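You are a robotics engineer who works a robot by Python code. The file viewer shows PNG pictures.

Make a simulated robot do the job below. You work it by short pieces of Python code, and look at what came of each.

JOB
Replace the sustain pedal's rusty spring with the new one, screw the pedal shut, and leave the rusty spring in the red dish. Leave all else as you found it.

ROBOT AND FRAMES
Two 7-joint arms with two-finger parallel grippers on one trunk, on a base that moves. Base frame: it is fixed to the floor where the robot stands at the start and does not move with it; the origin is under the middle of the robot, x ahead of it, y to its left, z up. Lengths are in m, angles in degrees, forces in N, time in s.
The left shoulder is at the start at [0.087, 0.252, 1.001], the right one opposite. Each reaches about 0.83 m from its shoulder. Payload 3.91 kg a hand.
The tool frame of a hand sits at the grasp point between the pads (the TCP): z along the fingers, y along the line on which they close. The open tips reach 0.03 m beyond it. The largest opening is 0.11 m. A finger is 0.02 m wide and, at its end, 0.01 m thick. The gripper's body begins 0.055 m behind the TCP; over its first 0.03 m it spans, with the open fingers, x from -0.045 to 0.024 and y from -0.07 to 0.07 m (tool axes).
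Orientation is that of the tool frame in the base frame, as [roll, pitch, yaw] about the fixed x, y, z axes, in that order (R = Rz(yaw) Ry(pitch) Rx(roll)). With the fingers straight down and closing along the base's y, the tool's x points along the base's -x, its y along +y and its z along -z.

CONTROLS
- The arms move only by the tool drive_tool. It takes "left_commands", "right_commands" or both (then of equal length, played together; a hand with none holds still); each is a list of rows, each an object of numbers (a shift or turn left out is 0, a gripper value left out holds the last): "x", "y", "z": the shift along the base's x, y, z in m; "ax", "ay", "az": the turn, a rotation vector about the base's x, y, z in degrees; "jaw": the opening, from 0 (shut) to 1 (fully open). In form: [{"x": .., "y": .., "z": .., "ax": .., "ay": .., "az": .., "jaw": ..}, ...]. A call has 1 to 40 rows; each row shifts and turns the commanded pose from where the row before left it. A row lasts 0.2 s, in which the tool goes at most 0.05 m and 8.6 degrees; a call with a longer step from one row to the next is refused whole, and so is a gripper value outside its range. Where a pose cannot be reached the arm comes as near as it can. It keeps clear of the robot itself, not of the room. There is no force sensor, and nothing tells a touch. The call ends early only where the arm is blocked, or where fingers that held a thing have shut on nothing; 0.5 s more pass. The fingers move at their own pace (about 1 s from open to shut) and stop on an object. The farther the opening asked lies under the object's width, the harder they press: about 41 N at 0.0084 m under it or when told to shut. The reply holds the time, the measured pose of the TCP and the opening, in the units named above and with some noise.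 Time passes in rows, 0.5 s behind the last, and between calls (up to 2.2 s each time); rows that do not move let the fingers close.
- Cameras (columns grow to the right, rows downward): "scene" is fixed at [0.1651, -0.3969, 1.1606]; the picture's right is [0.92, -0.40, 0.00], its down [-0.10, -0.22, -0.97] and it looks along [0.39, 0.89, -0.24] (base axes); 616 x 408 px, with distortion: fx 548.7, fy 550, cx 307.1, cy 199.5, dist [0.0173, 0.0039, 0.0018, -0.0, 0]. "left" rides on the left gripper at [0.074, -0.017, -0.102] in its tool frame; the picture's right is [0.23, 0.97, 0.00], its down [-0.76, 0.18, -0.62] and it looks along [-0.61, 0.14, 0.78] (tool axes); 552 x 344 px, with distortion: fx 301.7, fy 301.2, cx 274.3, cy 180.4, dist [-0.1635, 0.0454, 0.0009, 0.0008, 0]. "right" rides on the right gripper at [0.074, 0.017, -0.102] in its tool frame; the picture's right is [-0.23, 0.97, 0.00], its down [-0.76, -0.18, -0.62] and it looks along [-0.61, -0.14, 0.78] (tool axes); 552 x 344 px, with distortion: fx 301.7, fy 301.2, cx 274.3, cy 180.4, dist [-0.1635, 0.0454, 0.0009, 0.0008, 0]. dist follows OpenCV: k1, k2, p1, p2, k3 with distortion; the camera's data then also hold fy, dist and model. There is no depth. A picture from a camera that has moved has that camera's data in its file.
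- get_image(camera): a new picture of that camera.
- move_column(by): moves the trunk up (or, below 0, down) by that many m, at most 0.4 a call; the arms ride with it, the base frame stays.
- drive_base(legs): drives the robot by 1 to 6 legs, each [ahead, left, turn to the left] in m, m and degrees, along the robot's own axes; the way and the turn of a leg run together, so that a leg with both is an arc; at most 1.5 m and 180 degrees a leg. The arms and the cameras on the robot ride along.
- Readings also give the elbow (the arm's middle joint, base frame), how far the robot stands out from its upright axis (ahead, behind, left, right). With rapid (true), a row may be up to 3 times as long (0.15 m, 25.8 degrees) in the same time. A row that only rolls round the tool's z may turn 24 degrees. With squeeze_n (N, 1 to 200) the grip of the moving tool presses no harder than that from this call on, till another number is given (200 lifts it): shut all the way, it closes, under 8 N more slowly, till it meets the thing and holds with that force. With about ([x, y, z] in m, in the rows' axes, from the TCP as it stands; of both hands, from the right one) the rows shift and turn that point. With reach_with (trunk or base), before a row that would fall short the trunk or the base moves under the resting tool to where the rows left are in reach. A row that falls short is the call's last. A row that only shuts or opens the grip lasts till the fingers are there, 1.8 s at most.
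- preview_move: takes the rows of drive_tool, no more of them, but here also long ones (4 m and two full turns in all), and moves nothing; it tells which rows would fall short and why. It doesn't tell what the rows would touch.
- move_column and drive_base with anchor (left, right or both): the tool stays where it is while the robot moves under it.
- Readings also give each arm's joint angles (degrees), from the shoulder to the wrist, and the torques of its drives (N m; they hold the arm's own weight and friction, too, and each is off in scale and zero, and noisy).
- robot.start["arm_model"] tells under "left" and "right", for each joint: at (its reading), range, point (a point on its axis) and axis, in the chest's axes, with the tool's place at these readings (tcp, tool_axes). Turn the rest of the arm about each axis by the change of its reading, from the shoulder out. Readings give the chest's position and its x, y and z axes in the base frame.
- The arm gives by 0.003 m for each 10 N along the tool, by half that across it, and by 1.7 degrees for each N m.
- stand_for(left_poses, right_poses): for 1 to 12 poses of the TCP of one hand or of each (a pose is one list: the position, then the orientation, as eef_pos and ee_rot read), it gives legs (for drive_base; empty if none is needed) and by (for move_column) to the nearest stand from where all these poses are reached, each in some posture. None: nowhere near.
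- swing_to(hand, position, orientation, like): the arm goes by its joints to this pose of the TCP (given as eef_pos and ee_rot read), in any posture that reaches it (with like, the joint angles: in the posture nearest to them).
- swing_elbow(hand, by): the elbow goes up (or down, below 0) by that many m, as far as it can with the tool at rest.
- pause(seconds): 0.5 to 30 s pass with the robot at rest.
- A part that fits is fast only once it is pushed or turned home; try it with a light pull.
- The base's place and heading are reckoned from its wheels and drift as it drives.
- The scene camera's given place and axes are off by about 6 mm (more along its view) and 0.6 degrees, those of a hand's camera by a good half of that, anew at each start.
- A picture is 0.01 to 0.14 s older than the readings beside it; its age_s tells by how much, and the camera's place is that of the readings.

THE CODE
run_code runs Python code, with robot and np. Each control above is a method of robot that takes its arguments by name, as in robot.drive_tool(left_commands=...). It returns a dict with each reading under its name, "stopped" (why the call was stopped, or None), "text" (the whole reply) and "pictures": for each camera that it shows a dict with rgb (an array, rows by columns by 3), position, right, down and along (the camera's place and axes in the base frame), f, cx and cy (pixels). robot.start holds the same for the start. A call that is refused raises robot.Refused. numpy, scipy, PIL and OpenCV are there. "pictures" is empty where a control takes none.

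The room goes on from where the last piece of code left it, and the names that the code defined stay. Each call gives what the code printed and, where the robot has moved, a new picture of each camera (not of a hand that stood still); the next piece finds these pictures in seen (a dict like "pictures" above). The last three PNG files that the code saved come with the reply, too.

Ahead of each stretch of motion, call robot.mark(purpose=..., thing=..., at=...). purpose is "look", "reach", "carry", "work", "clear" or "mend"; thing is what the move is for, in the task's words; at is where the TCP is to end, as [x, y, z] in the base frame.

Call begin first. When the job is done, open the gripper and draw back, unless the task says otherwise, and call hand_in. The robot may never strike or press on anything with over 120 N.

Request:
begin()

```text
The code runs in /workdir/runs/start0.
time: 0.0
left_eef_pos: [0.3447, 0.4005, 1.0161]
left_ee_rot: [-180.0, 0.0, -179.9]
left_gripper_width: 0.1101
left_joint angles: [46.8, 111.1, 16.8, 122.5, 123.3, -100.9, 36.9]
left_joint torques: [4.95, 12.89, 5.39, -2.9, 0.01, -0.08, -0.1]
left_elbow: [0.0917, 0.5595, 1.1287]
right_eef_pos: [0.4984, -0.0003, 1.0312]
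right_ee_rot: [-179.9, 0.1, -180.0]
right_gripper_width: 0.1103
right_joint angles: [138.5, 6.6, -67.8, 79.6, -80.7, 115.2, -102.4]
right_joint torques: [18.49, 0.77, 11.12, -2.5, 0.33, -0.18, 0.17]
right_elbow: [0.4091, -0.2618, 1.0829]
trunk travel left (down, up): [-0.26, 0.254]
robot x, y, heading: [-0.0011, -0.0014, -0.0]
stands out: [0.543, 0.32, 0.638, 0.335]
chest position: [0.0706, 0.0009, 1.0131]
chest axes: [[0.8123, 0.0, -0.5833], [0.0, 1.0, 0.0], [0.5833, 0.0, 0.8123]]
at 0 s; pictures: scene, right, left
```

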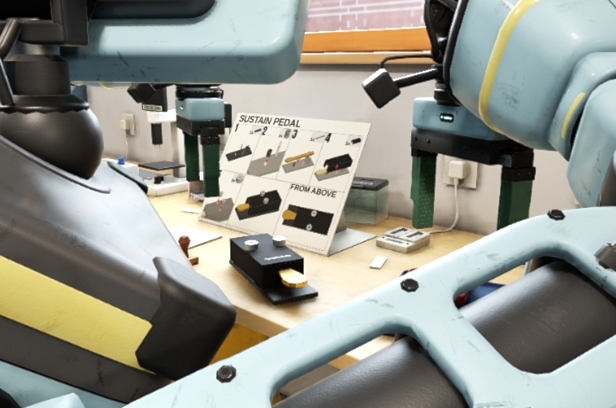

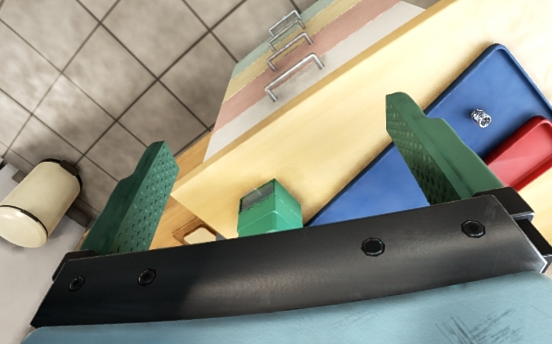

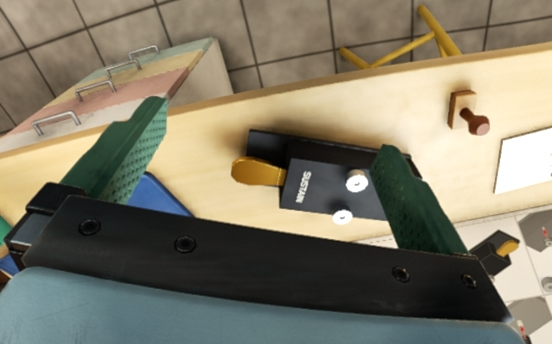

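```python
from PIL import Image
import cv2
print(robot.start.keys())
for k,v in robot.start['pictures'].items():
    print(k,{a:(b if a!='rgb' else b.shape) for a,b in v.items()})
def crop(p,box,s,name):
    im=Image.fromarray(p['rgb'] if isinstance(p,dict) else p).crop(box)
    im=im.resize((int(im.width*s),int(im.height*s)),Image.LANCZOS); im.save(name)
P=robot.start['pictures']
crop(P['scene'],(190,100,390,320),5,'a.png')
crop(P['left'],(200,80,552,344),3.5,'b.png')
crop(P['right'],(300,20,552,244),4,'c.png')
print(robot.start['arm_model'])
```

```text
dict_keys(['stopped', 'text', 'time', 'left_eef_pos', 'left_ee_rot', 'left_gripper_width', 'left_joint angles', 'left_joint torques', 'left_elbow', 'right_eef_pos', 'right_ee_rot', 'right_gripper_width', 'right_joint angles', 'right_joint torques', 'right_elbow', 'trunk travel left (down, up)', 'robot x, y, heading', 'stands out', 'chest position', 'chest axes', 'pictures', 'arm_model'])
scene {'position': array([ 0.1651, -0.3969,  1.1606]), 'right': array([ 0.9157, -0.4019,  0.    ]), 'down': array([-0.0975, -0.2222, -0.9701]), 'along': array([ 0.3899,  0.8883, -0.2427]), 'f': 548.7, 'cx': 307.1, 'cy': 199.5, 'fy': 550.0, 'dist': array([ 0.0173,  0.0039,  0.0018, -0.    ,  0.    ]), 'model': 'radial', 'age_s': 0.091, 'rgb': (408, 616, 3)}
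right {'position': array([0.4241, 0.018 , 1.1326]), 'right': array([ 2.271e-01,  9.739e-01, -9.000e-04]), 'down': array([ 0.7612, -0.1769,  0.6239]), 'along': array([ 0.6075, -0.1424, -0.7816]), 'f': 301.7, 'cx': 274.3, 'cy': 180.4, 'fy': 301.2, 'dist': array([-0.1635,  0.0454,  0.0009,  0.0008,  0.    ]), 'model': 'radial', 'age_s': 0.031, 'rgb': (344, 552, 3)}
left {'position': array([0.2716, 0.3832, 1.1189]), 'right': array([-0.2299,  0.9732, -0.0015]), 'down': array([0.7612, 0.1809, 0.6228]), 'along': array([ 0.6065,  0.142 , -0.7823]), 'f': 301.7, 'cx': 274.3, 'cy': 180.4, 'fy': 301.2, 'dist': array([-0.1635,  0.0454,  0.0009,  0.0008,  0.    ]), 'model': 'radial', 'age_s': 0.048, 'rgb': (344, 552, 3)}
{'left': {'at': [46.77, 111.1, 16.84, 122.49, 123.32, -100.9, 36.89], 'range': [[-66.0, 170.0], [-23.0, 147.0], [-147.0, 147.0], [2.0, 144.0], [-164.0, 164.0], [-115.0, 115.0], [-172.0, 172.0]], 'point': [[0.02, 0.182, 0.0], [0.02, 0.252, 0.0], [-0.0062, 0.3451, 0.0246], [-0.0535, 0.5594, 0.1085], [-0.0009, 0.5234, 0.1892], [0.1093, 0.4003, 0.317], [0.1414, 0.4003, 0.2723]], 'axis': [[0.0, -1.0, 0.0], [0.685, 0.0, 0.7286], [0.2623, -0.9329, -0.2466], [0.849, 0.3446, -0.4005], [-0.5278, 0.5891, -0.6119], [-0.4873, -0.8, -0.3499], [-0.5833, 0.0001, 0.8122]], 'slides': [False, False, False, False, False, False, False], 'tcp': [0.2202, 0.4003, 0.1627], 'tool_axes': [[-0.8122, -0.0005, -0.5833], [-0.0003, 1.0, -0.0004], [0.5833, -0.0001, -0.8122]]}, 'right': {'at': [138.54, 6.58, -67.81, 79.63, -80.72, 115.16, -102.37], 'range': [[-66.0, 170.0], [-23.0, 147.0], [-147.0, 147.0], [2.0, 144.0], [-164.0, 164.0], [-115.0, 115.0], [-172.0, 172.0]], 'point': [[0.02, -0.182, 0.0], [0.02, -0.252, 0.0], [0.0857, -0.2634, 0.0743], [0.2325, -0.2625, 0.2576], [0.2441, -0.184, 0.3229],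 [0.2251, 0.0007, 0.4186], [0.2573, 0.0007, 0.3739]], 'axis': [[0.0, -1.0, 0.0], [0.7494, 0.0, -0.6622], [0.6578, -0.1146, 0.7444], [-0.7225, -0.3753, 0.5807], [-0.091, 0.8842, 0.4582], [-0.7929, 0.2141, -0.5705], [0.584, -0.0001, -0.8117]], 'slides': [False, False, False, False, False, False, False], 'tcp': [0.3361, 0.0007, 0.2644], 'tool_axes': [[-0.8117, -0.0001, -0.584], [0.0, 1.0, -0.0002], [0.584, -0.0001, -0.8117]]}}
at 0 s; pictures: a.png, b.png, c.png
```

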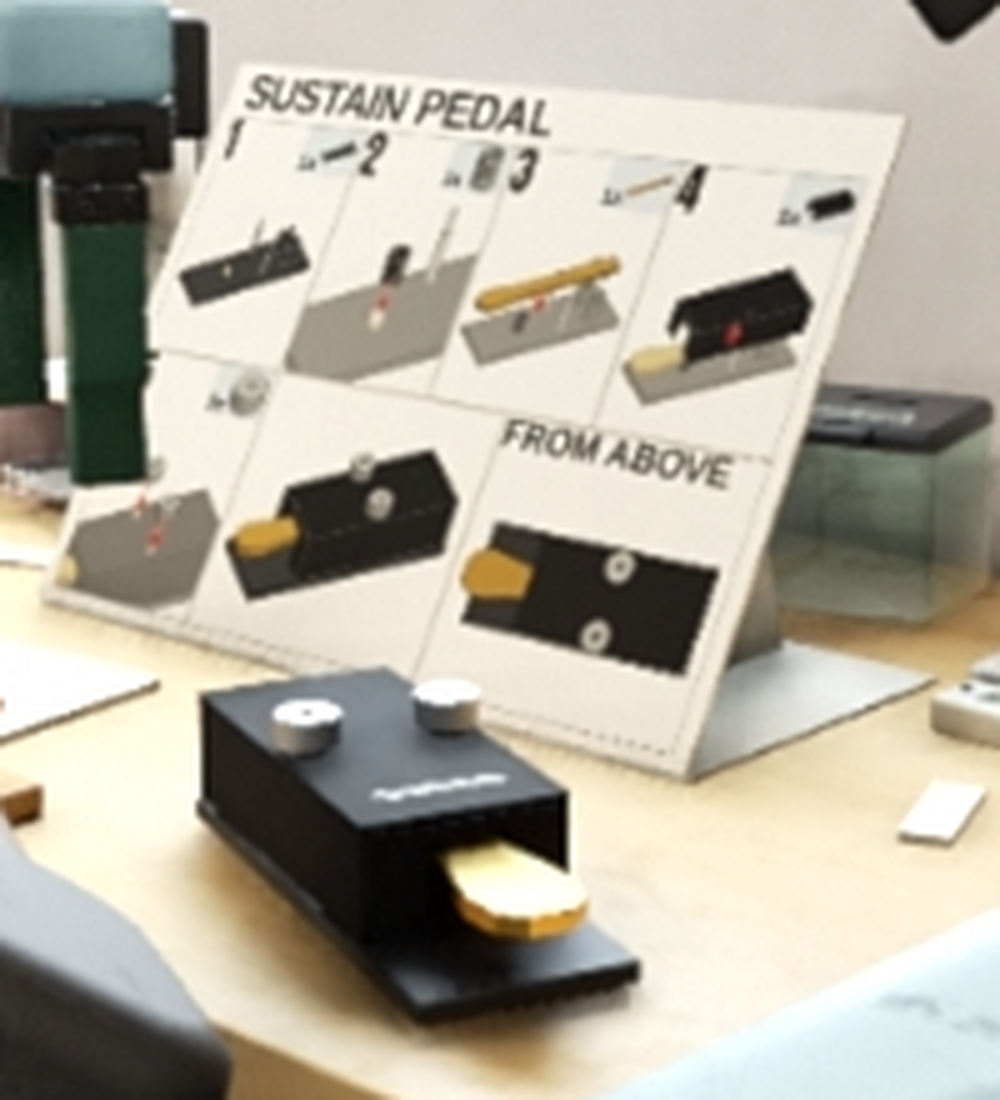

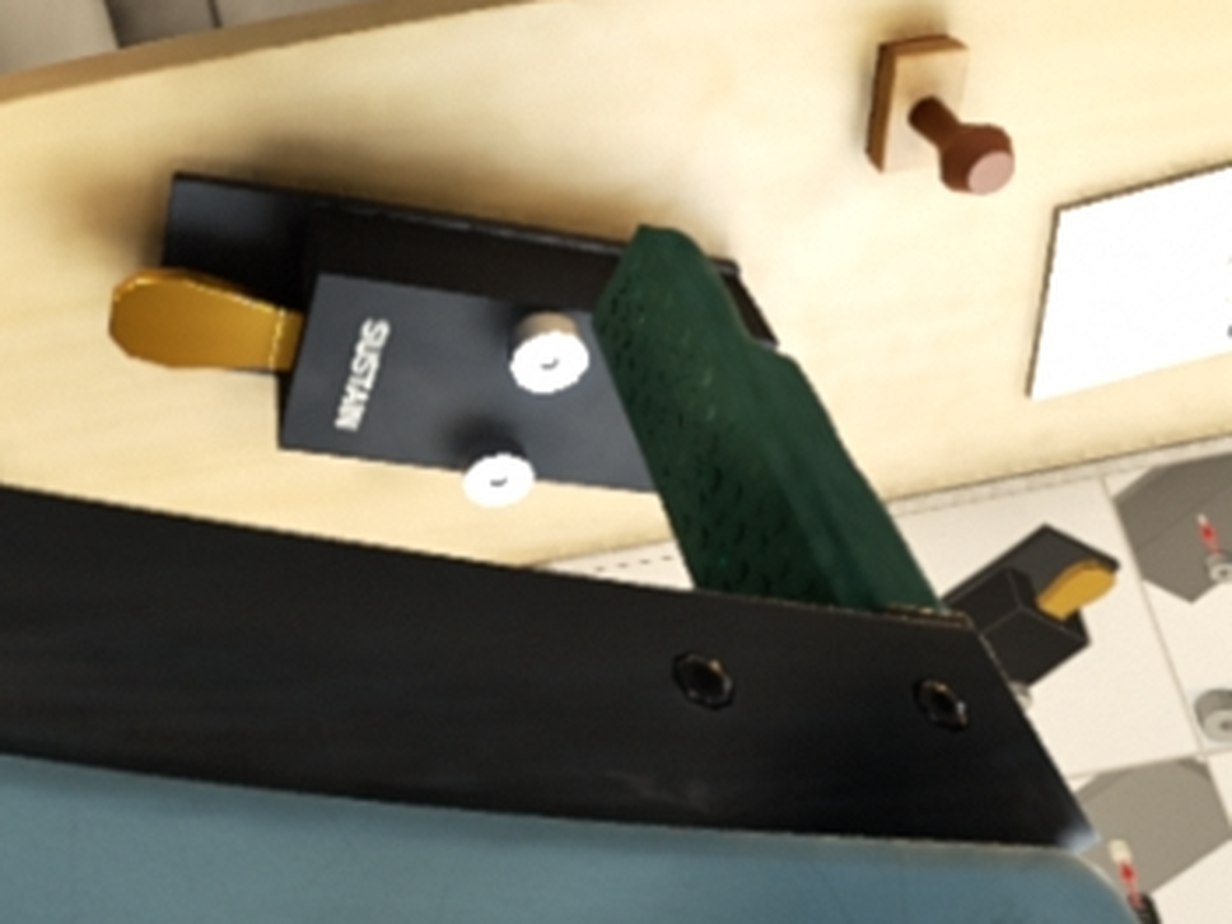

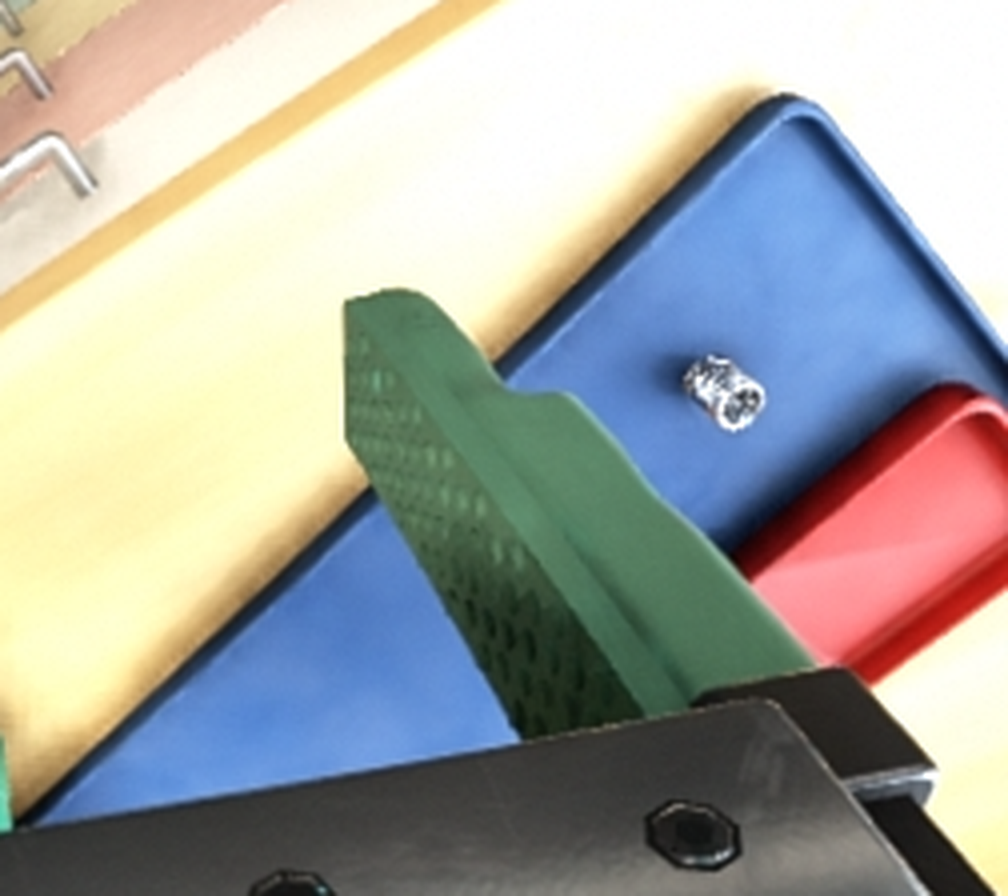

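```python
from scipy.spatial.transform import Rotation as Rot
def K(p): return np.array([[p['f'],0,p['cx']],[0,p['fy'],p['cy']],[0,0,1.]])
def RC(p): return np.array([p['right'],p['down'],p['along']]).T
def ray(p,uv):
    x=cv2.undistortPointsIter(np.array([[uv]],float),K(p),np.array(p['dist'],float),None,None,(3,100,1e-9))[0,0]
    d=RC(p)@np.array([x[0],x[1],1.]); return np.array(p['position']),d/np.linalg.norm(d)
def onz(p,uv,z):
    o,d=ray(p,uv); return o+d*(z-o[2])/d[2]
def proj(p,X):
    X=np.atleast_2d(np.array(X,float)); Xc=(X-p['position'])@RC(p)
    return cv2.projectPoints(Xc,np.zeros(3),np.zeros(3),K(p),np.array(p['dist'],float))[0][:,0]
def tri(*obs):
    A=np.zeros((3,3));b=np.zeros(3);rs=[]
    for p,uv in obs:
        o,d=ray(p,uv);M=np.eye(3)-np.outer(d,d);A+=M;b+=M@o;rs.append((o,M))
    X=np.linalg.solve(A,b)
    return X.round(4),[round(float(np.linalg.norm(M@(X-o))),4) for o,M in rs]
def avg(cam,n=6):
    ps=[robot.get_image(camera=cam)['pictures'][cam] for i in range(n)]
    p=dict(ps[0]); p['rgb']=np.mean([q['rgb'] for q in ps],0).round().astype(np.uint8)
    for k in ['position','right','down','along']: p[k]=np.mean([q[k] for q in ps],0)
    return p
np.set_printoptions(precision=4,suppress=True,linewidth=150)
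S0=avg('scene');L0=avg('left');R0=avg('right')
sa=lambda x,y:(190+x/5-.5,100+y/5-.5)
lb=lambda x,y:(200+x/3.5-.5,80+y/3.5-.5)
for n,a,b in [('nutA',(307,712),(549,361)),('nutB',(447,692),(499,481)),('cov FL',(358,828),(320,273)),('cov FR',(568,793),(280,447)),('base FL top',(413,1005),(175,180)),]:
    print(n,tri((S0,sa(*a)),(L0,lb(*b))))
crop(S0,(215,220,335,315),9,'a.png')
crop(S0,(195,105,375,260),7,'b.png')
crop(L0,(215,110,435,240),6,'c.png')
```

```text
nutA (array([0.4621, 0.5291, 0.8409]), [0.0047, 0.0047])
nutB (array([0.519, 0.533, 0.841]), [0.0054, 0.0054])
cov FL (array([0.4543, 0.4472, 0.8257]), [0.0056, 0.0056])
cov FR (array([0.5348, 0.4532, 0.8252]), [0.0057, 0.0057])
base FL top (array([0.4552, 0.3956, 0.7816]), [0.006, 0.006])
at 0 s; pictures: a.png, b.png, c.png
```

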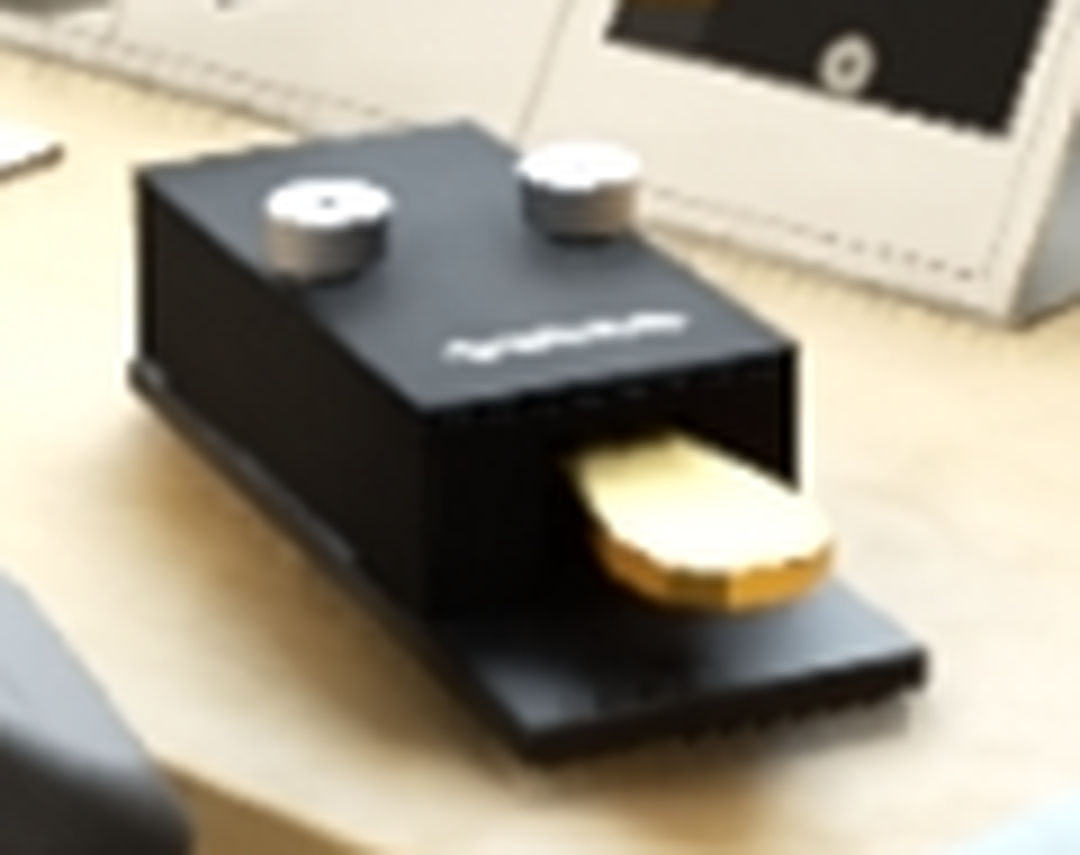

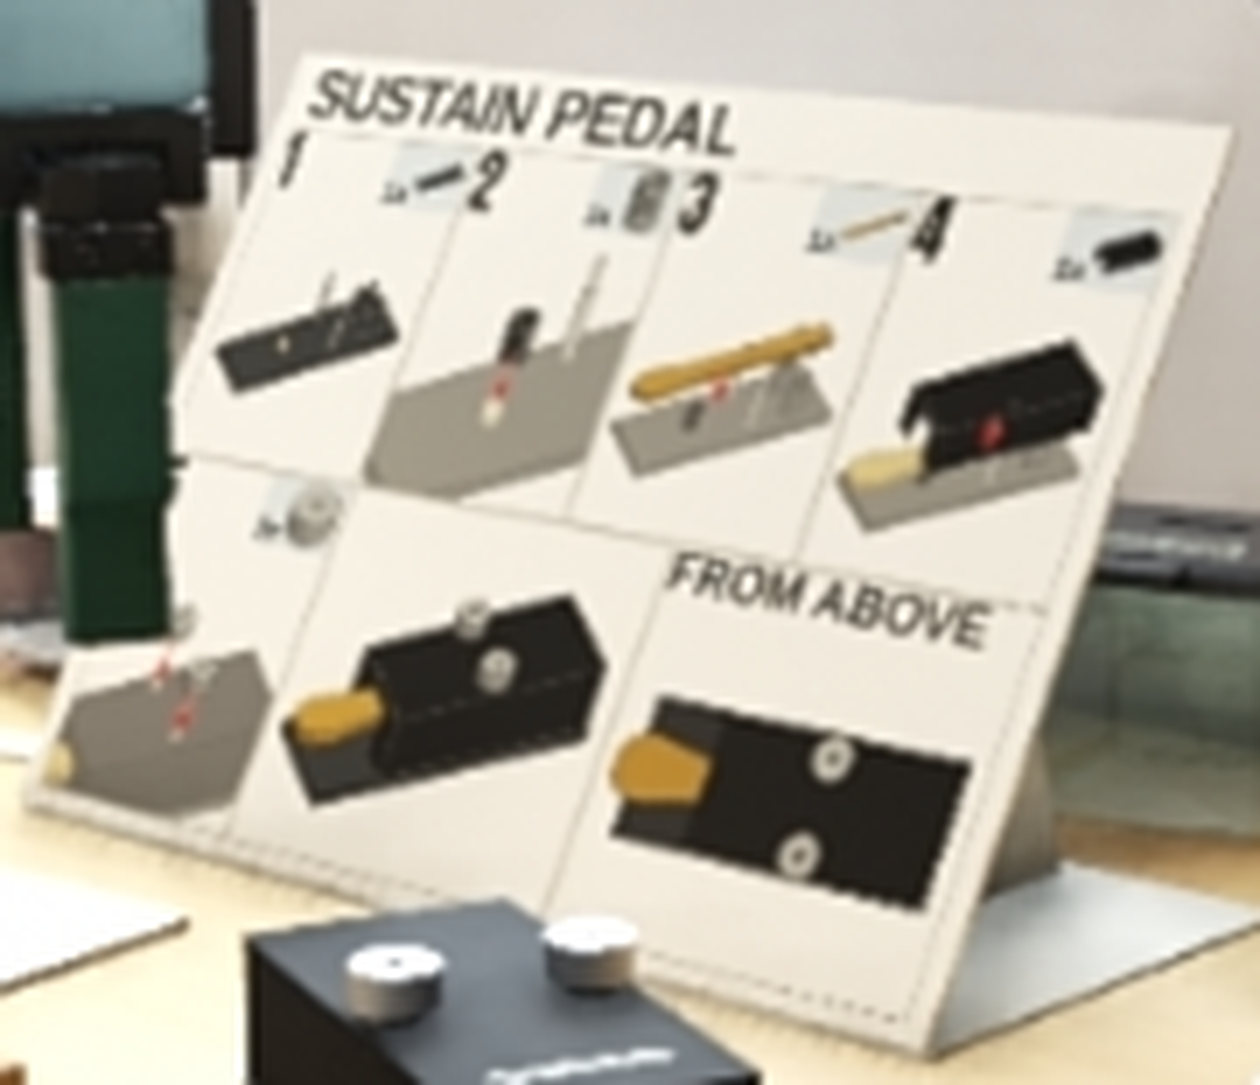

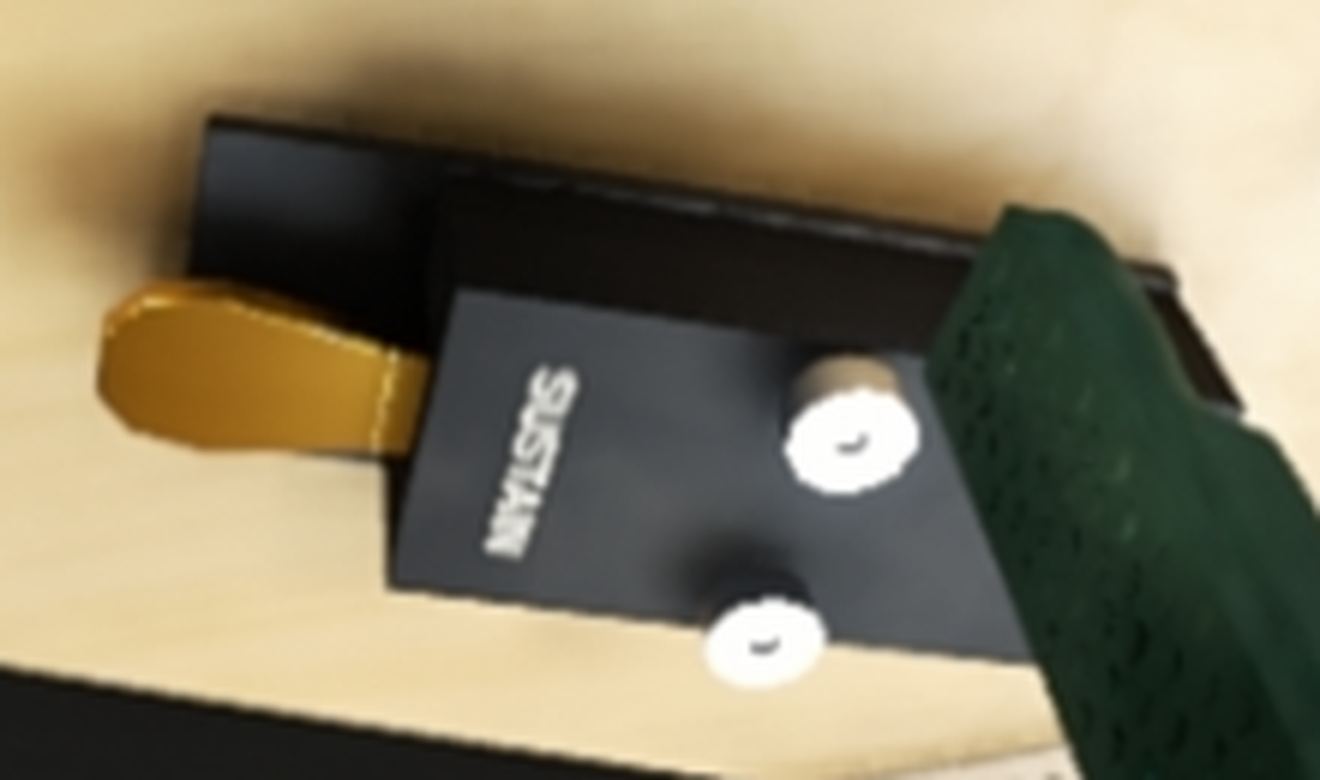

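```python
from PIL import ImageDraw
def ortho(p,z,xr,yr,res):
    xs=np.arange(xr[1],xr[0],-res);ys=np.arange(yr[1],yr[0],-res)
    X,Y=np.meshgrid(xs,ys,indexing='ij');W=np.stack([X,Y,np.full_like(X,z)],-1).reshape(-1,3)
    Xc=(W-p['position'])@RC(p); n=Xc[:,:2]/Xc[:,2:]; r2=(n**2).sum(1)
    k1,k2,p1,p2,k3=p['dist'];x,y=n.T
    rad=1+k1*r2+k2*r2**2
    u=(x*rad+2*p1*x*y+p2*(r2+2*x*x))*p['f']+p['cx'];v=(y*rad+p1*(r2+2*y*y)+2*p2*x*y)*p['fy']+p['cy']
    bad=(Xc[:,2]<=0)|(r2>2.5);u[bad]=-9;v[bad]=-9
    return cv2.remap(p['rgb'],u.reshape(X.shape).astype(np.float32),v.reshape(X.shape).astype(np.float32),cv2.INTER_CUBIC)
def gridim(a,xr,yr,res,step,name,col=(0,255,255)):
    im=Image.fromarray(a);d=ImageDraw.Draw(im,'RGBA')
    for x in np.arange(np.ceil(xr[0]/step)*step,xr[1],step):
        r=(xr[1]-x)/res;d.line([(0,r),(im.width,r)],fill=col+(70,));d.text((2,r),f'{x:.3f}',fill=(255,0,255))
    for y in np.arange(np.ceil(yr[0]/step)*step,yr[1],step):
        c=(yr[1]-y)/res;d.line([(c,0),(c,im.height)],fill=col+(70,));d.text((c,2),f'{y:.3f}',fill=(255,0,255))
    im.save(name)
xr=(0.1,1.1);yr=(-0.4,1.0);res=0.00125
for p,n in [(S0,'a.png'),(L0,'b.png'),(R0,'c.png')]:
    gridim(ortho(p,0.772,xr,yr,res),xr,yr,res,0.1,n)
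```

```text
at 0 s; pictures: a.png, b.png, c.png
```

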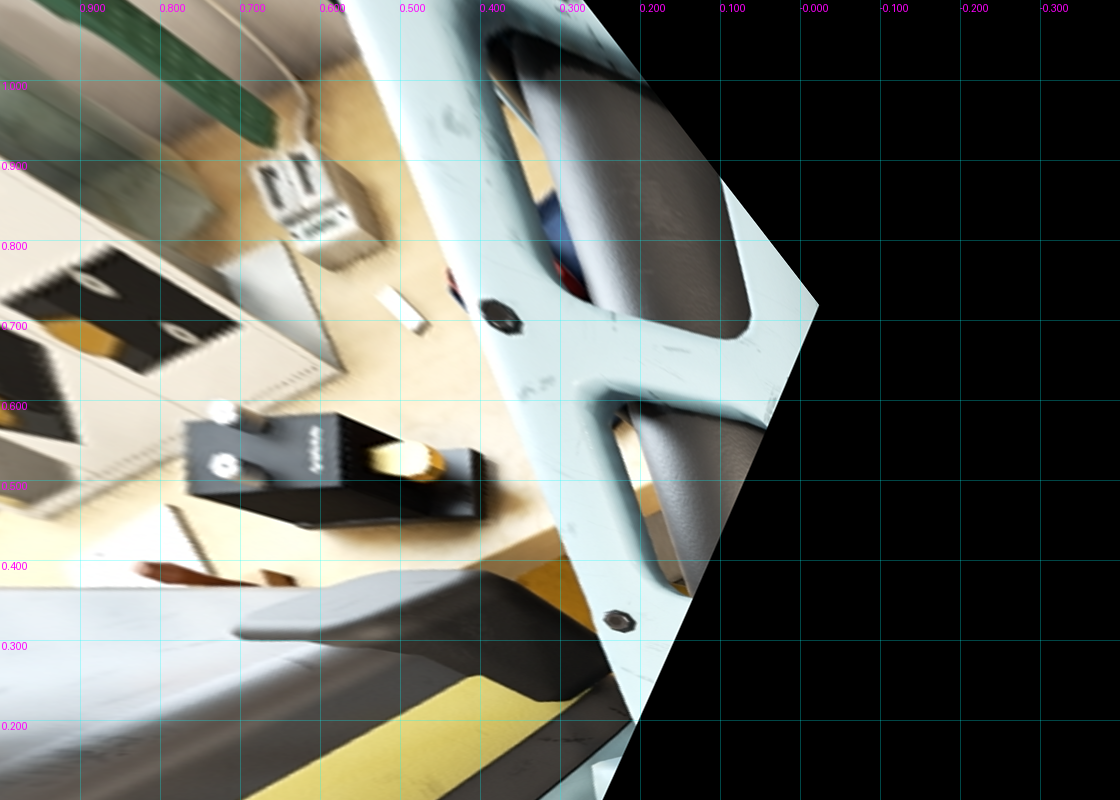

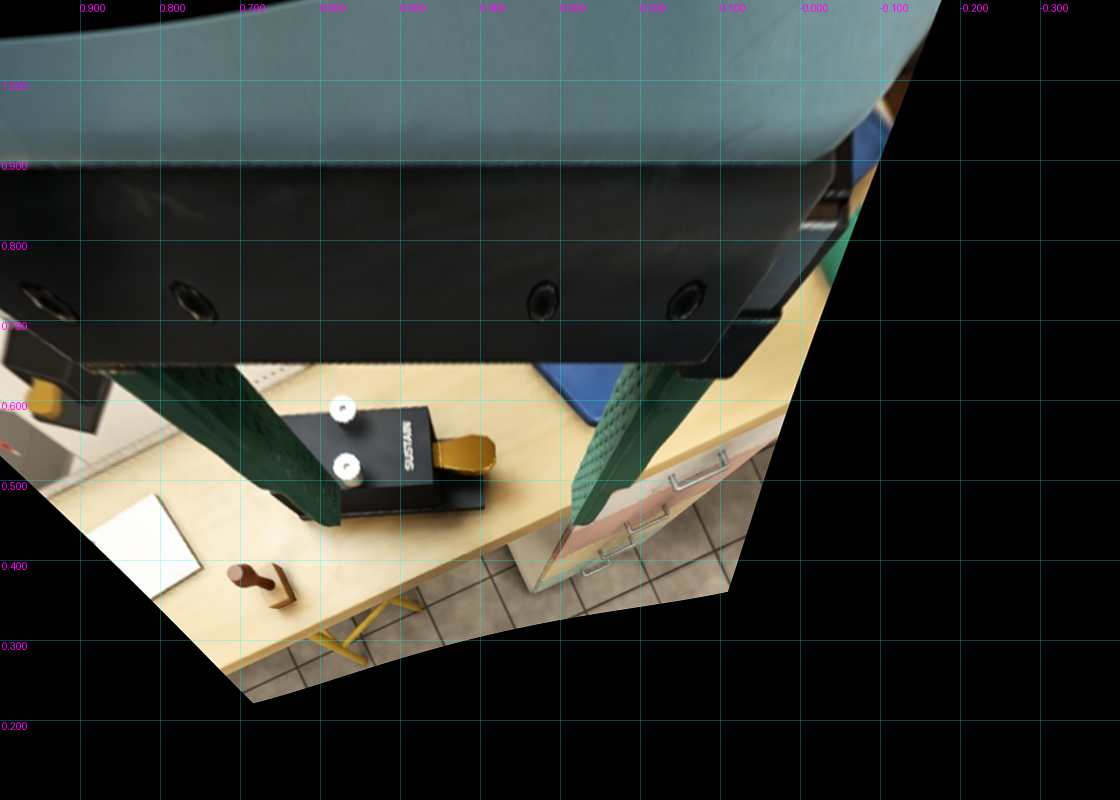

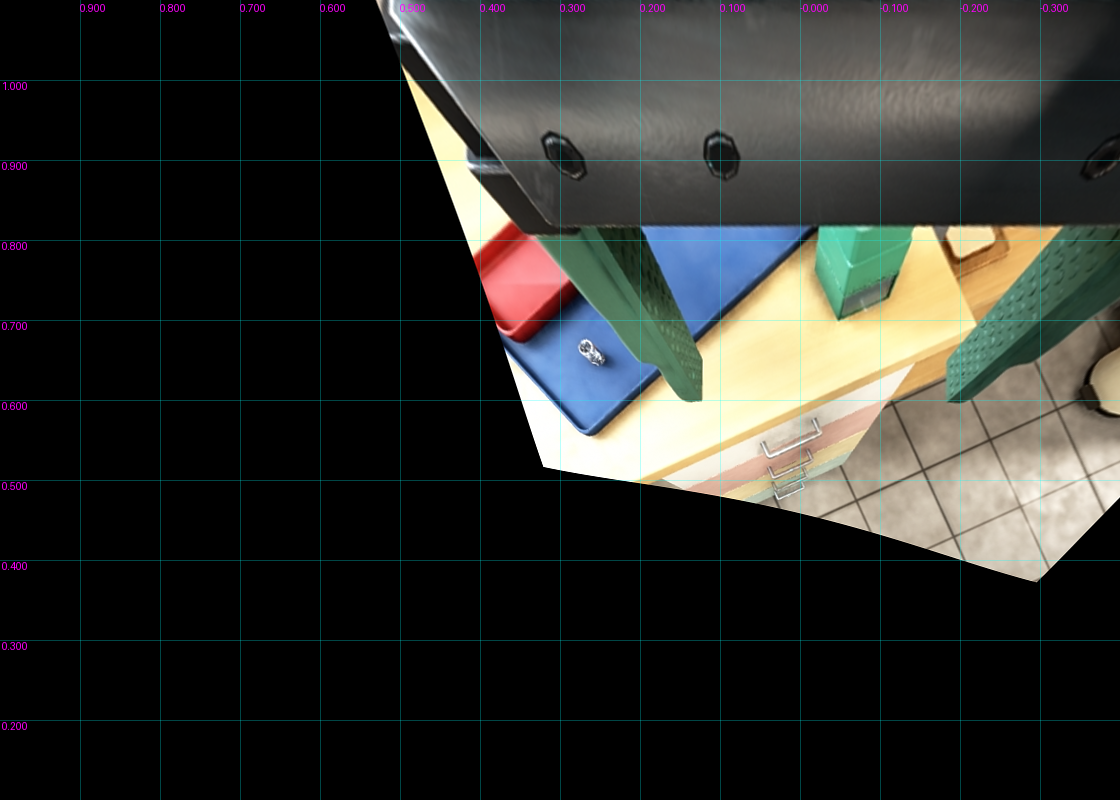

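```python
r=robot.get_image(camera='left');print(r['text'])
r=robot.preview_move(left_commands=[dict(x=0.117,y=0.129,z=-0.1,az=-100),dict(az=-90),dict(z=-0.06)]);print(r['text'],r.keys())
print(robot.stand_for(left_poses=[[0.462,0.529,0.86,180,0,180],[0.519,0.533,0.86,180,0,180],[0.655,0.255,0.81,180,0,180],[0.62,0.46,0.81,180,0,90]]))
print(robot.stand_for(left_poses=[[0.462,0.529,0.86,180,0,180],[0.73,0.34,0.82,180,0,180],[0.655,0.255,0.81,180,0,180],[0.62,0.46,0.81,180,0,90]]))
r=robot.preview_move(left_commands=[dict(x=0.73-0.345,y=0.34-0.4,z=-0.2)]);print(r['text'])
rs=[robot.get_image(camera='left') for i in range(12)]
print(np.mean([r['left_eef_pos'] for r in rs],0),np.std([r['left_eef_pos'] for r in rs],0),[r['left_ee_rot'] for r in rs],[r['time'] for r in rs])
print(np.std([r['left_joint torques'] for r in rs],0),np.std([r['pictures']['left']['position'] for r in rs],0),np.std([r['pictures']['left']['along'] for r in rs],0))
```

```text
taken
left hand would fall short: row 2, 3 (row 2: joint 7 at its end (1 is at the shoulder); short by 0.0 m and 4.0 degrees; another posture of the arm reaches the last pose; with reach_with the robot looks for a place from which the rows are in reach) dict_keys(['stopped', 'text', 'left hand would fall short', 'pictures'])
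{'stopped': None, 'text': 'legs: [[0.075, 0.0, 0.0]]\nby: 0.0', 'legs': [[0.075, 0.0, 0.0]], 'by': 0.0, 'pictures': {}}
{'stopped': None, 'text': 'legs: [[0.15, 0.0, 0.0]]\nby: 0.0', 'legs': [[0.15, 0.0, 0.0]], 'by': 0.0, 'pictures': {}}
left hand would fall short: row 1 (row 1: joint 2 at its end (1 is at the shoulder); short by 0.055 m and 0.0 degrees; the last pose is in reach with the trunk moved by -0.05 m; with reach_with the robot looks for a place from which the rows are in reach)
Traceback (most recent call last):
  File "code4", line 8, in <module>
    print(np.mean([r['left_eef_pos'] for r in rs],0),np.std([r['left_eef_pos'] for r in rs],0),[r['left_ee_rot'] for r in rs],[r['time'] for r in rs])
                   ~^^^^^^^^^^^^^^^^
KeyError: 'left_eef_pos'
at 0 s; pictures: scene
```

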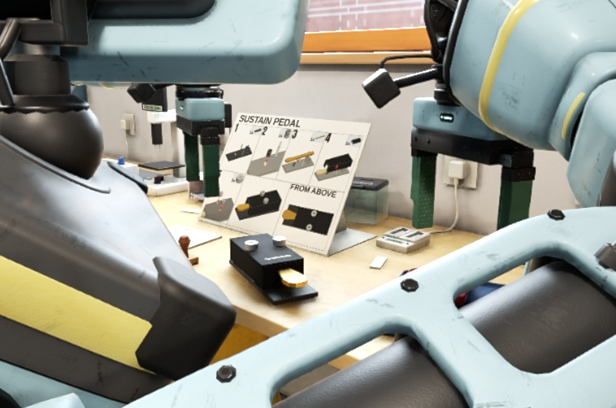

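```python
print(rs[0].keys())
print(np.std([r['pictures']['left']['position'] for r in rs],0),np.std([r['pictures']['left']['along'] for r in rs],0))
p0=np.array([0.345,0.4,1.016])
for n,t,az in [('nutA',(0.462,0.529,0.86),0),('nutB',(0.519,0.533,0.86),0),('nutBhi',(0.519,0.533,0.95),0),('spring',(0.655,0.255,0.81),0),('springhi',(0.655,0.255,0.9),0),('cov',(0.62,0.46,0.81),90),('covhi',(0.62,0.46,0.92),90),('dish',(0.72,0.34,0.82),0),('tray',(0.60,0.27,0.80),0),('tray',(0.70,0.15,0.80),0)]:
    d=np.array(t)-p0
    print(n,robot.preview_move(left_commands=[dict(x=d[0],y=d[1],z=d[2],az=az)])['text'])
# camera mount from data
Rt=np.diag([-1,1,-1.])
print(Rt.T@(np.mean([r['pictures']['left']['position'] for r in rs],0)-p0),Rt.T@np.mean([RC(r['pictures']['left']) for r in rs],0))
```

```text
dict_keys(['stopped', 'text', 'taken', 'pictures'])
[0. 0. 0.] [0. 0. 0.]
nutA every row is in reach
nutB every row is in reach
nutBhi every row is in reach
spring left hand would fall short: row 1 (row 1: joint 2 at its end (1 is at the shoulder); short by 0.006 m and 0.0 degrees; another posture of the arm reaches the last pose; with reach_with the robot looks for a place from which the rows are in reach)
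springhi left hand would fall short: row 1 (row 1: joint 2 at its end (1 is at the shoulder); short by 0.013 m and 0.0 degrees; another posture of the arm reaches the last pose; with reach_with the robot looks for a place from which the rows are in reach)
cov every row is in reach
covhi every row is in reach
dish left hand would fall short: row 1 (row 1: joint 2 at its end (1 is at the shoulder); short by 0.044 m and 0.0 degrees; another posture of the arm reaches the last pose; with reach_with the robot looks for a place from which the rows are in reach)
tray every row is in reach
tray left hand would fall short: row 1 (row 1: joint 2 at its end (1 is at the shoulder); short by 0.116 m and 0.0 degrees; another posture of the arm reaches the last pose; with reach_with the robot looks for a place from which the rows are in reach)
[ 0.0734 -0.0168 -0.1029] [[ 0.2299 -0.7612 -0.6065]
 [ 0.9732  0.1809  0.142 ]
 [ 0.0015 -0.6228  0.7823]]
at 0 s; pictures: scene
```

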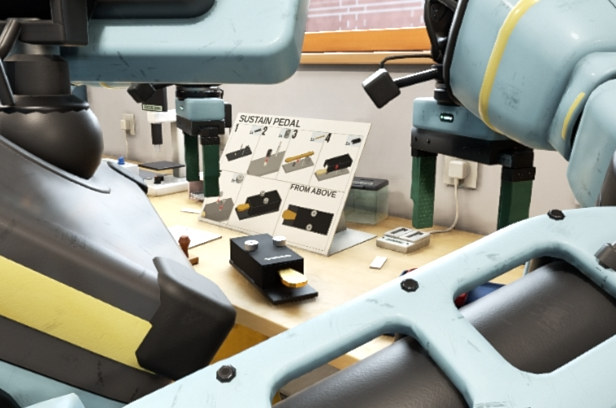

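```python
from scipy.optimize import least_squares
AM=robot.start['arm_model']
last=robot.start
def fk(q,hand='left',st=None,pts=False):
    st=st or last;m=AM[hand];R=np.eye(3);t=np.zeros(3);P_=[]
    for i in range(7):
        a=np.array(m['axis'][i]);a/=np.linalg.norm(a);p=np.array(m['point'][i])
        P_.append(R@p+t)
        Ri=Rot.from_rotvec(a*np.radians(q[i]-m['at'][i])).as_matrix();t=R@(p-Ri@p)+t;R=R@Ri
    C=np.array(st['chest axes']).T;c=np.array(st['chest position'])
    out=(C@(R@m['tcp']+t)+c,C@R@np.array(m['tool_axes']).T)
    return out+([C@p+c for p in P_],) if pts else out
RD=np.diag([-1,1,-1.])
def Rz(a): return Rot.from_euler('z',a,degrees=True).as_matrix()
def ik(p,R,q0,hand='left'):
    lo,hi=np.array(AM[hand]['range']).T
    def f(q):
        a,b=fk(q,hand);return np.r_[(a-p)*1000,Rot.from_matrix(b@R.T).as_rotvec()*300,(q-q0)[:6]*0.003]
    s=least_squares(f,np.clip(q0,lo+.1,hi-.1),bounds=(lo,hi));return s.x,np.linalg.norm(s.fun[:6])
print(fk(AM['left']['at']))
q0=np.array([130,60,-65,90,110,-100,30.])
for n,t in [('pre',(0.42,0.5,0.96)),('nutA',(0.462,0.529,0.86)),('nutB',(0.519,0.533,0.86)),('nutBhi',(0.519,0.533,0.95)),('spring',(0.655,0.255,0.81)),('springhi',(0.655,0.255,0.88)),('cov',(0.62,0.46,0.81)),('covhi',(0.62,0.46,0.92)),('dish',(0.72,0.34,0.82)),('tray',(0.60,0.27,0.80)),('tray',(0.70,0.15,0.80))]:
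    q,e=ik(np.array(t),RD,q0);print(n,q.round(0),round(e,1),fk(q,pts=True)[2][3])
```

```text
(array([0.3444, 0.4012, 1.0168]), array([[-1.    , -0.0005,  0.0001],
       [-0.0005,  1.    , -0.0001],
       [-0.0001, -0.0001, -1.    ]]))
pre [ 129.   83.  -68.  104.   97. -115.   23.] 0.0 [0.1532 0.5801 1.0169]
nutA [120.  82. -75.  97.  90. -99.  15.] 0.0 [0.1612 0.5787 1.0015]
nutB [ 122.   72.  -76.   84.   88. -100.   11.] 0.0 [0.2157 0.5612 0.9996]
nutBhi [ 132.   69.  -74.   79.   88. -112.   10.] 0.0 [0.2328 0.5525 1.0257]
spring [122.  32. -84.  67.  86. -93.  34.] 0.0 [0.3847 0.4037 0.9871]
springhi [129.  31. -82.  65.  88. -99.  34.] 0.0 [0.3866 0.3994 1.0209]
cov [121.  52. -81.  65.  85. -93.  13.] 0.0 [0.3138 0.4977 0.9864]
covhi [ 132.   50.  -80.   61.   86. -105.   11.] 0.0 [0.3223 0.4879 1.033 ]
dish [126.  19. -86.  23.  87. -91.   4.] 0.0 [0.4114 0.3326 1.0037]
tray [120.  42. -83.  85.  85. -93.  42.] 0.0 [0.3525 0.4541 0.9767]
tray [124.  10. -87.  40.  86. -90.  30.] 0.0 [0.4198 0.2796 0.9905]
at 0 s; pictures: none, as the robot has not moved
```

```python
def eul(R): return Rot.from_matrix(R).as_euler('xyz',degrees=True)
def Rm(st,hand='left'): return Rot.from_euler('xyz',st[hand+'_ee_rot'],degrees=True).as_matrix()
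def rep(r):
    global last
    last=r
    R=Rm(r)@RD.T
    print('t',r['time'],'stop',r['stopped'],'pos',np.array(r['left_eef_pos']),'rot',eul(R).round(1),'w',r['left_gripper_width'],'q',r['left_joint angles'],'tau',r['left_joint torques'])
    return r
tp=np.array([0.45,0.52,0.94]);R=Rz(-70)@RD
q,e=ik(tp,R,np.array([128,78,-70,100,95,-110,-50.]));print(q,e)
robot.mark(purpose='reach',thing='thumb nut of the sustain pedal',at=[0.462,0.529,0.858])
r=rep(robot.swing_to(hand='left',position=tp.tolist(),orientation=eul(R).tolist(),like=q.tolist()))
print(r['text'])
L1=avg('left');L1['st']=r;S1=avg('scene');S1['st']=r;L0['st']=robot.start
crop(L1,(0,0,552,344),2.5,'a.png')
```

```text
[ 128.0078   80.494   -70.3639   97.1657   93.2829 -111.697   -52.6394] 7.5252647189978335e-06
t 3.6 stop None pos [0.4487 0.5198 0.9393] rot [ -0.    0.1 -69.9] w 0.1101 q [124.1, 80.3, -65.7, 97.3, 92.7, -112.6, -52.5] tau [9.02, -0.08, 7.03, 0.18, 0.0, -0.15, -0.14]
time: 3.6
left_eef_pos: [0.4487, 0.5198, 0.9393]
left_ee_rot: [-180.0, -0.1, 110.1]
left_gripper_width: 0.1101
left_joint angles: [124.1, 80.3, -65.7, 97.3, 92.7, -112.6, -52.5]
left_joint torques: [9.02, -0.08, 7.03, 0.18, 0.0, -0.15, -0.14]
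left_elbow: [0.1743, 0.5771, 1.0129]
right_eef_pos: [0.4983, -0.0003, 1.0313]
right_ee_rot: [-179.9, 0.1, -180.0]
right_gripper_width: 0.1103
right_joint angles: [138.8, 6.6, -68.0, 79.6, -80.5, 115.0, -102.4]
right_joint torques: [18.92, 0.42, 10.82, -2.74, 0.28, -0.18, 0.19]
right_elbow: [0.4136, -0.2607, 1.0866]
trunk travel left (down, up): [-0.26, 0.254]
robot x, y, heading: [-0.0011, -0.0014, -0.0]
stands out: [0.543, 0.32, 0.638, 0.335]
chest position: [0.0707, 0.0009, 1.0127]
chest axes: [[0.8121, 0.0, -0.5835], [0.0, 1.0, 0.0], [0.5835, 0.0, 0.8121]]
at 4 s; pictures: scene, left, a.png
```

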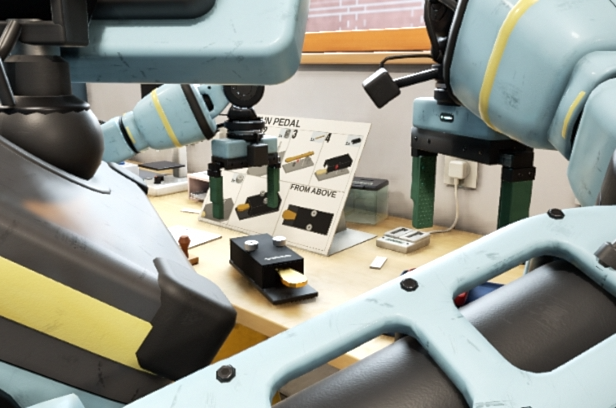

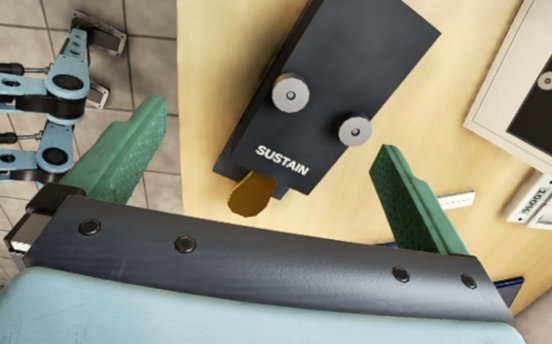

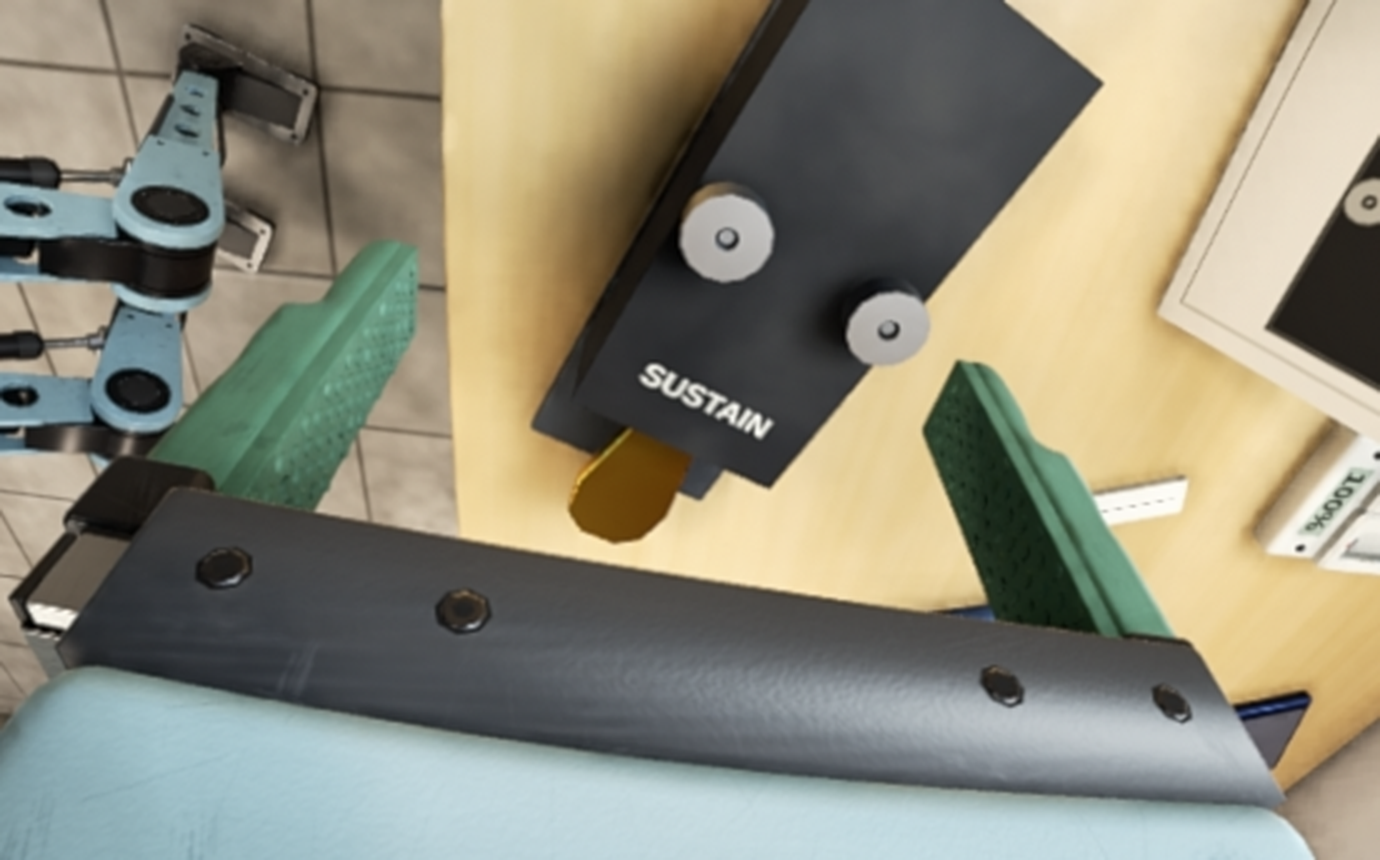

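```python
def U(box,s): return lambda x,y:(box[0]+x/s-.5,box[1]+y/s-.5)
u0=U((215,110),6);u1=U((0,0),2.5);us=U((215,220),9)
OBS={'A':[(L0,u0(852,441)),(L1,u1(727,238))],'B':[(L0,u0(765,643)),(L1,u1(888,329))],
'cFL':[(L0,u0(457,289)),(L1,u1(571,403))],'cFR':[(L0,u0(390,585)),(L1,u1(770,489))],'bFL':[(L0,u0(209,124)),(L1,u1(531,427))]}
for k,v in OBS.items(): print(k,tri(*v))
crop(L1,(200,50,400,230),6,'a.png')
crop(S1,(190,130,340,320),6,'b.png')
```

```text
A (array([0.4607, 0.5241, 0.8527]), [0.0008, 0.0008])
B (array([0.5149, 0.5274, 0.8538]), [0.0005, 0.0005])
cFL (array([0.4543, 0.4442, 0.8381]), [0.001, 0.001])
cFR (array([0.5316, 0.4504, 0.8385]), [0.0013, 0.0013])
bFL (array([0.4557, 0.394 , 0.7935]), [0.0013, 0.0013])
at 4 s; pictures: a.png, b.png
```

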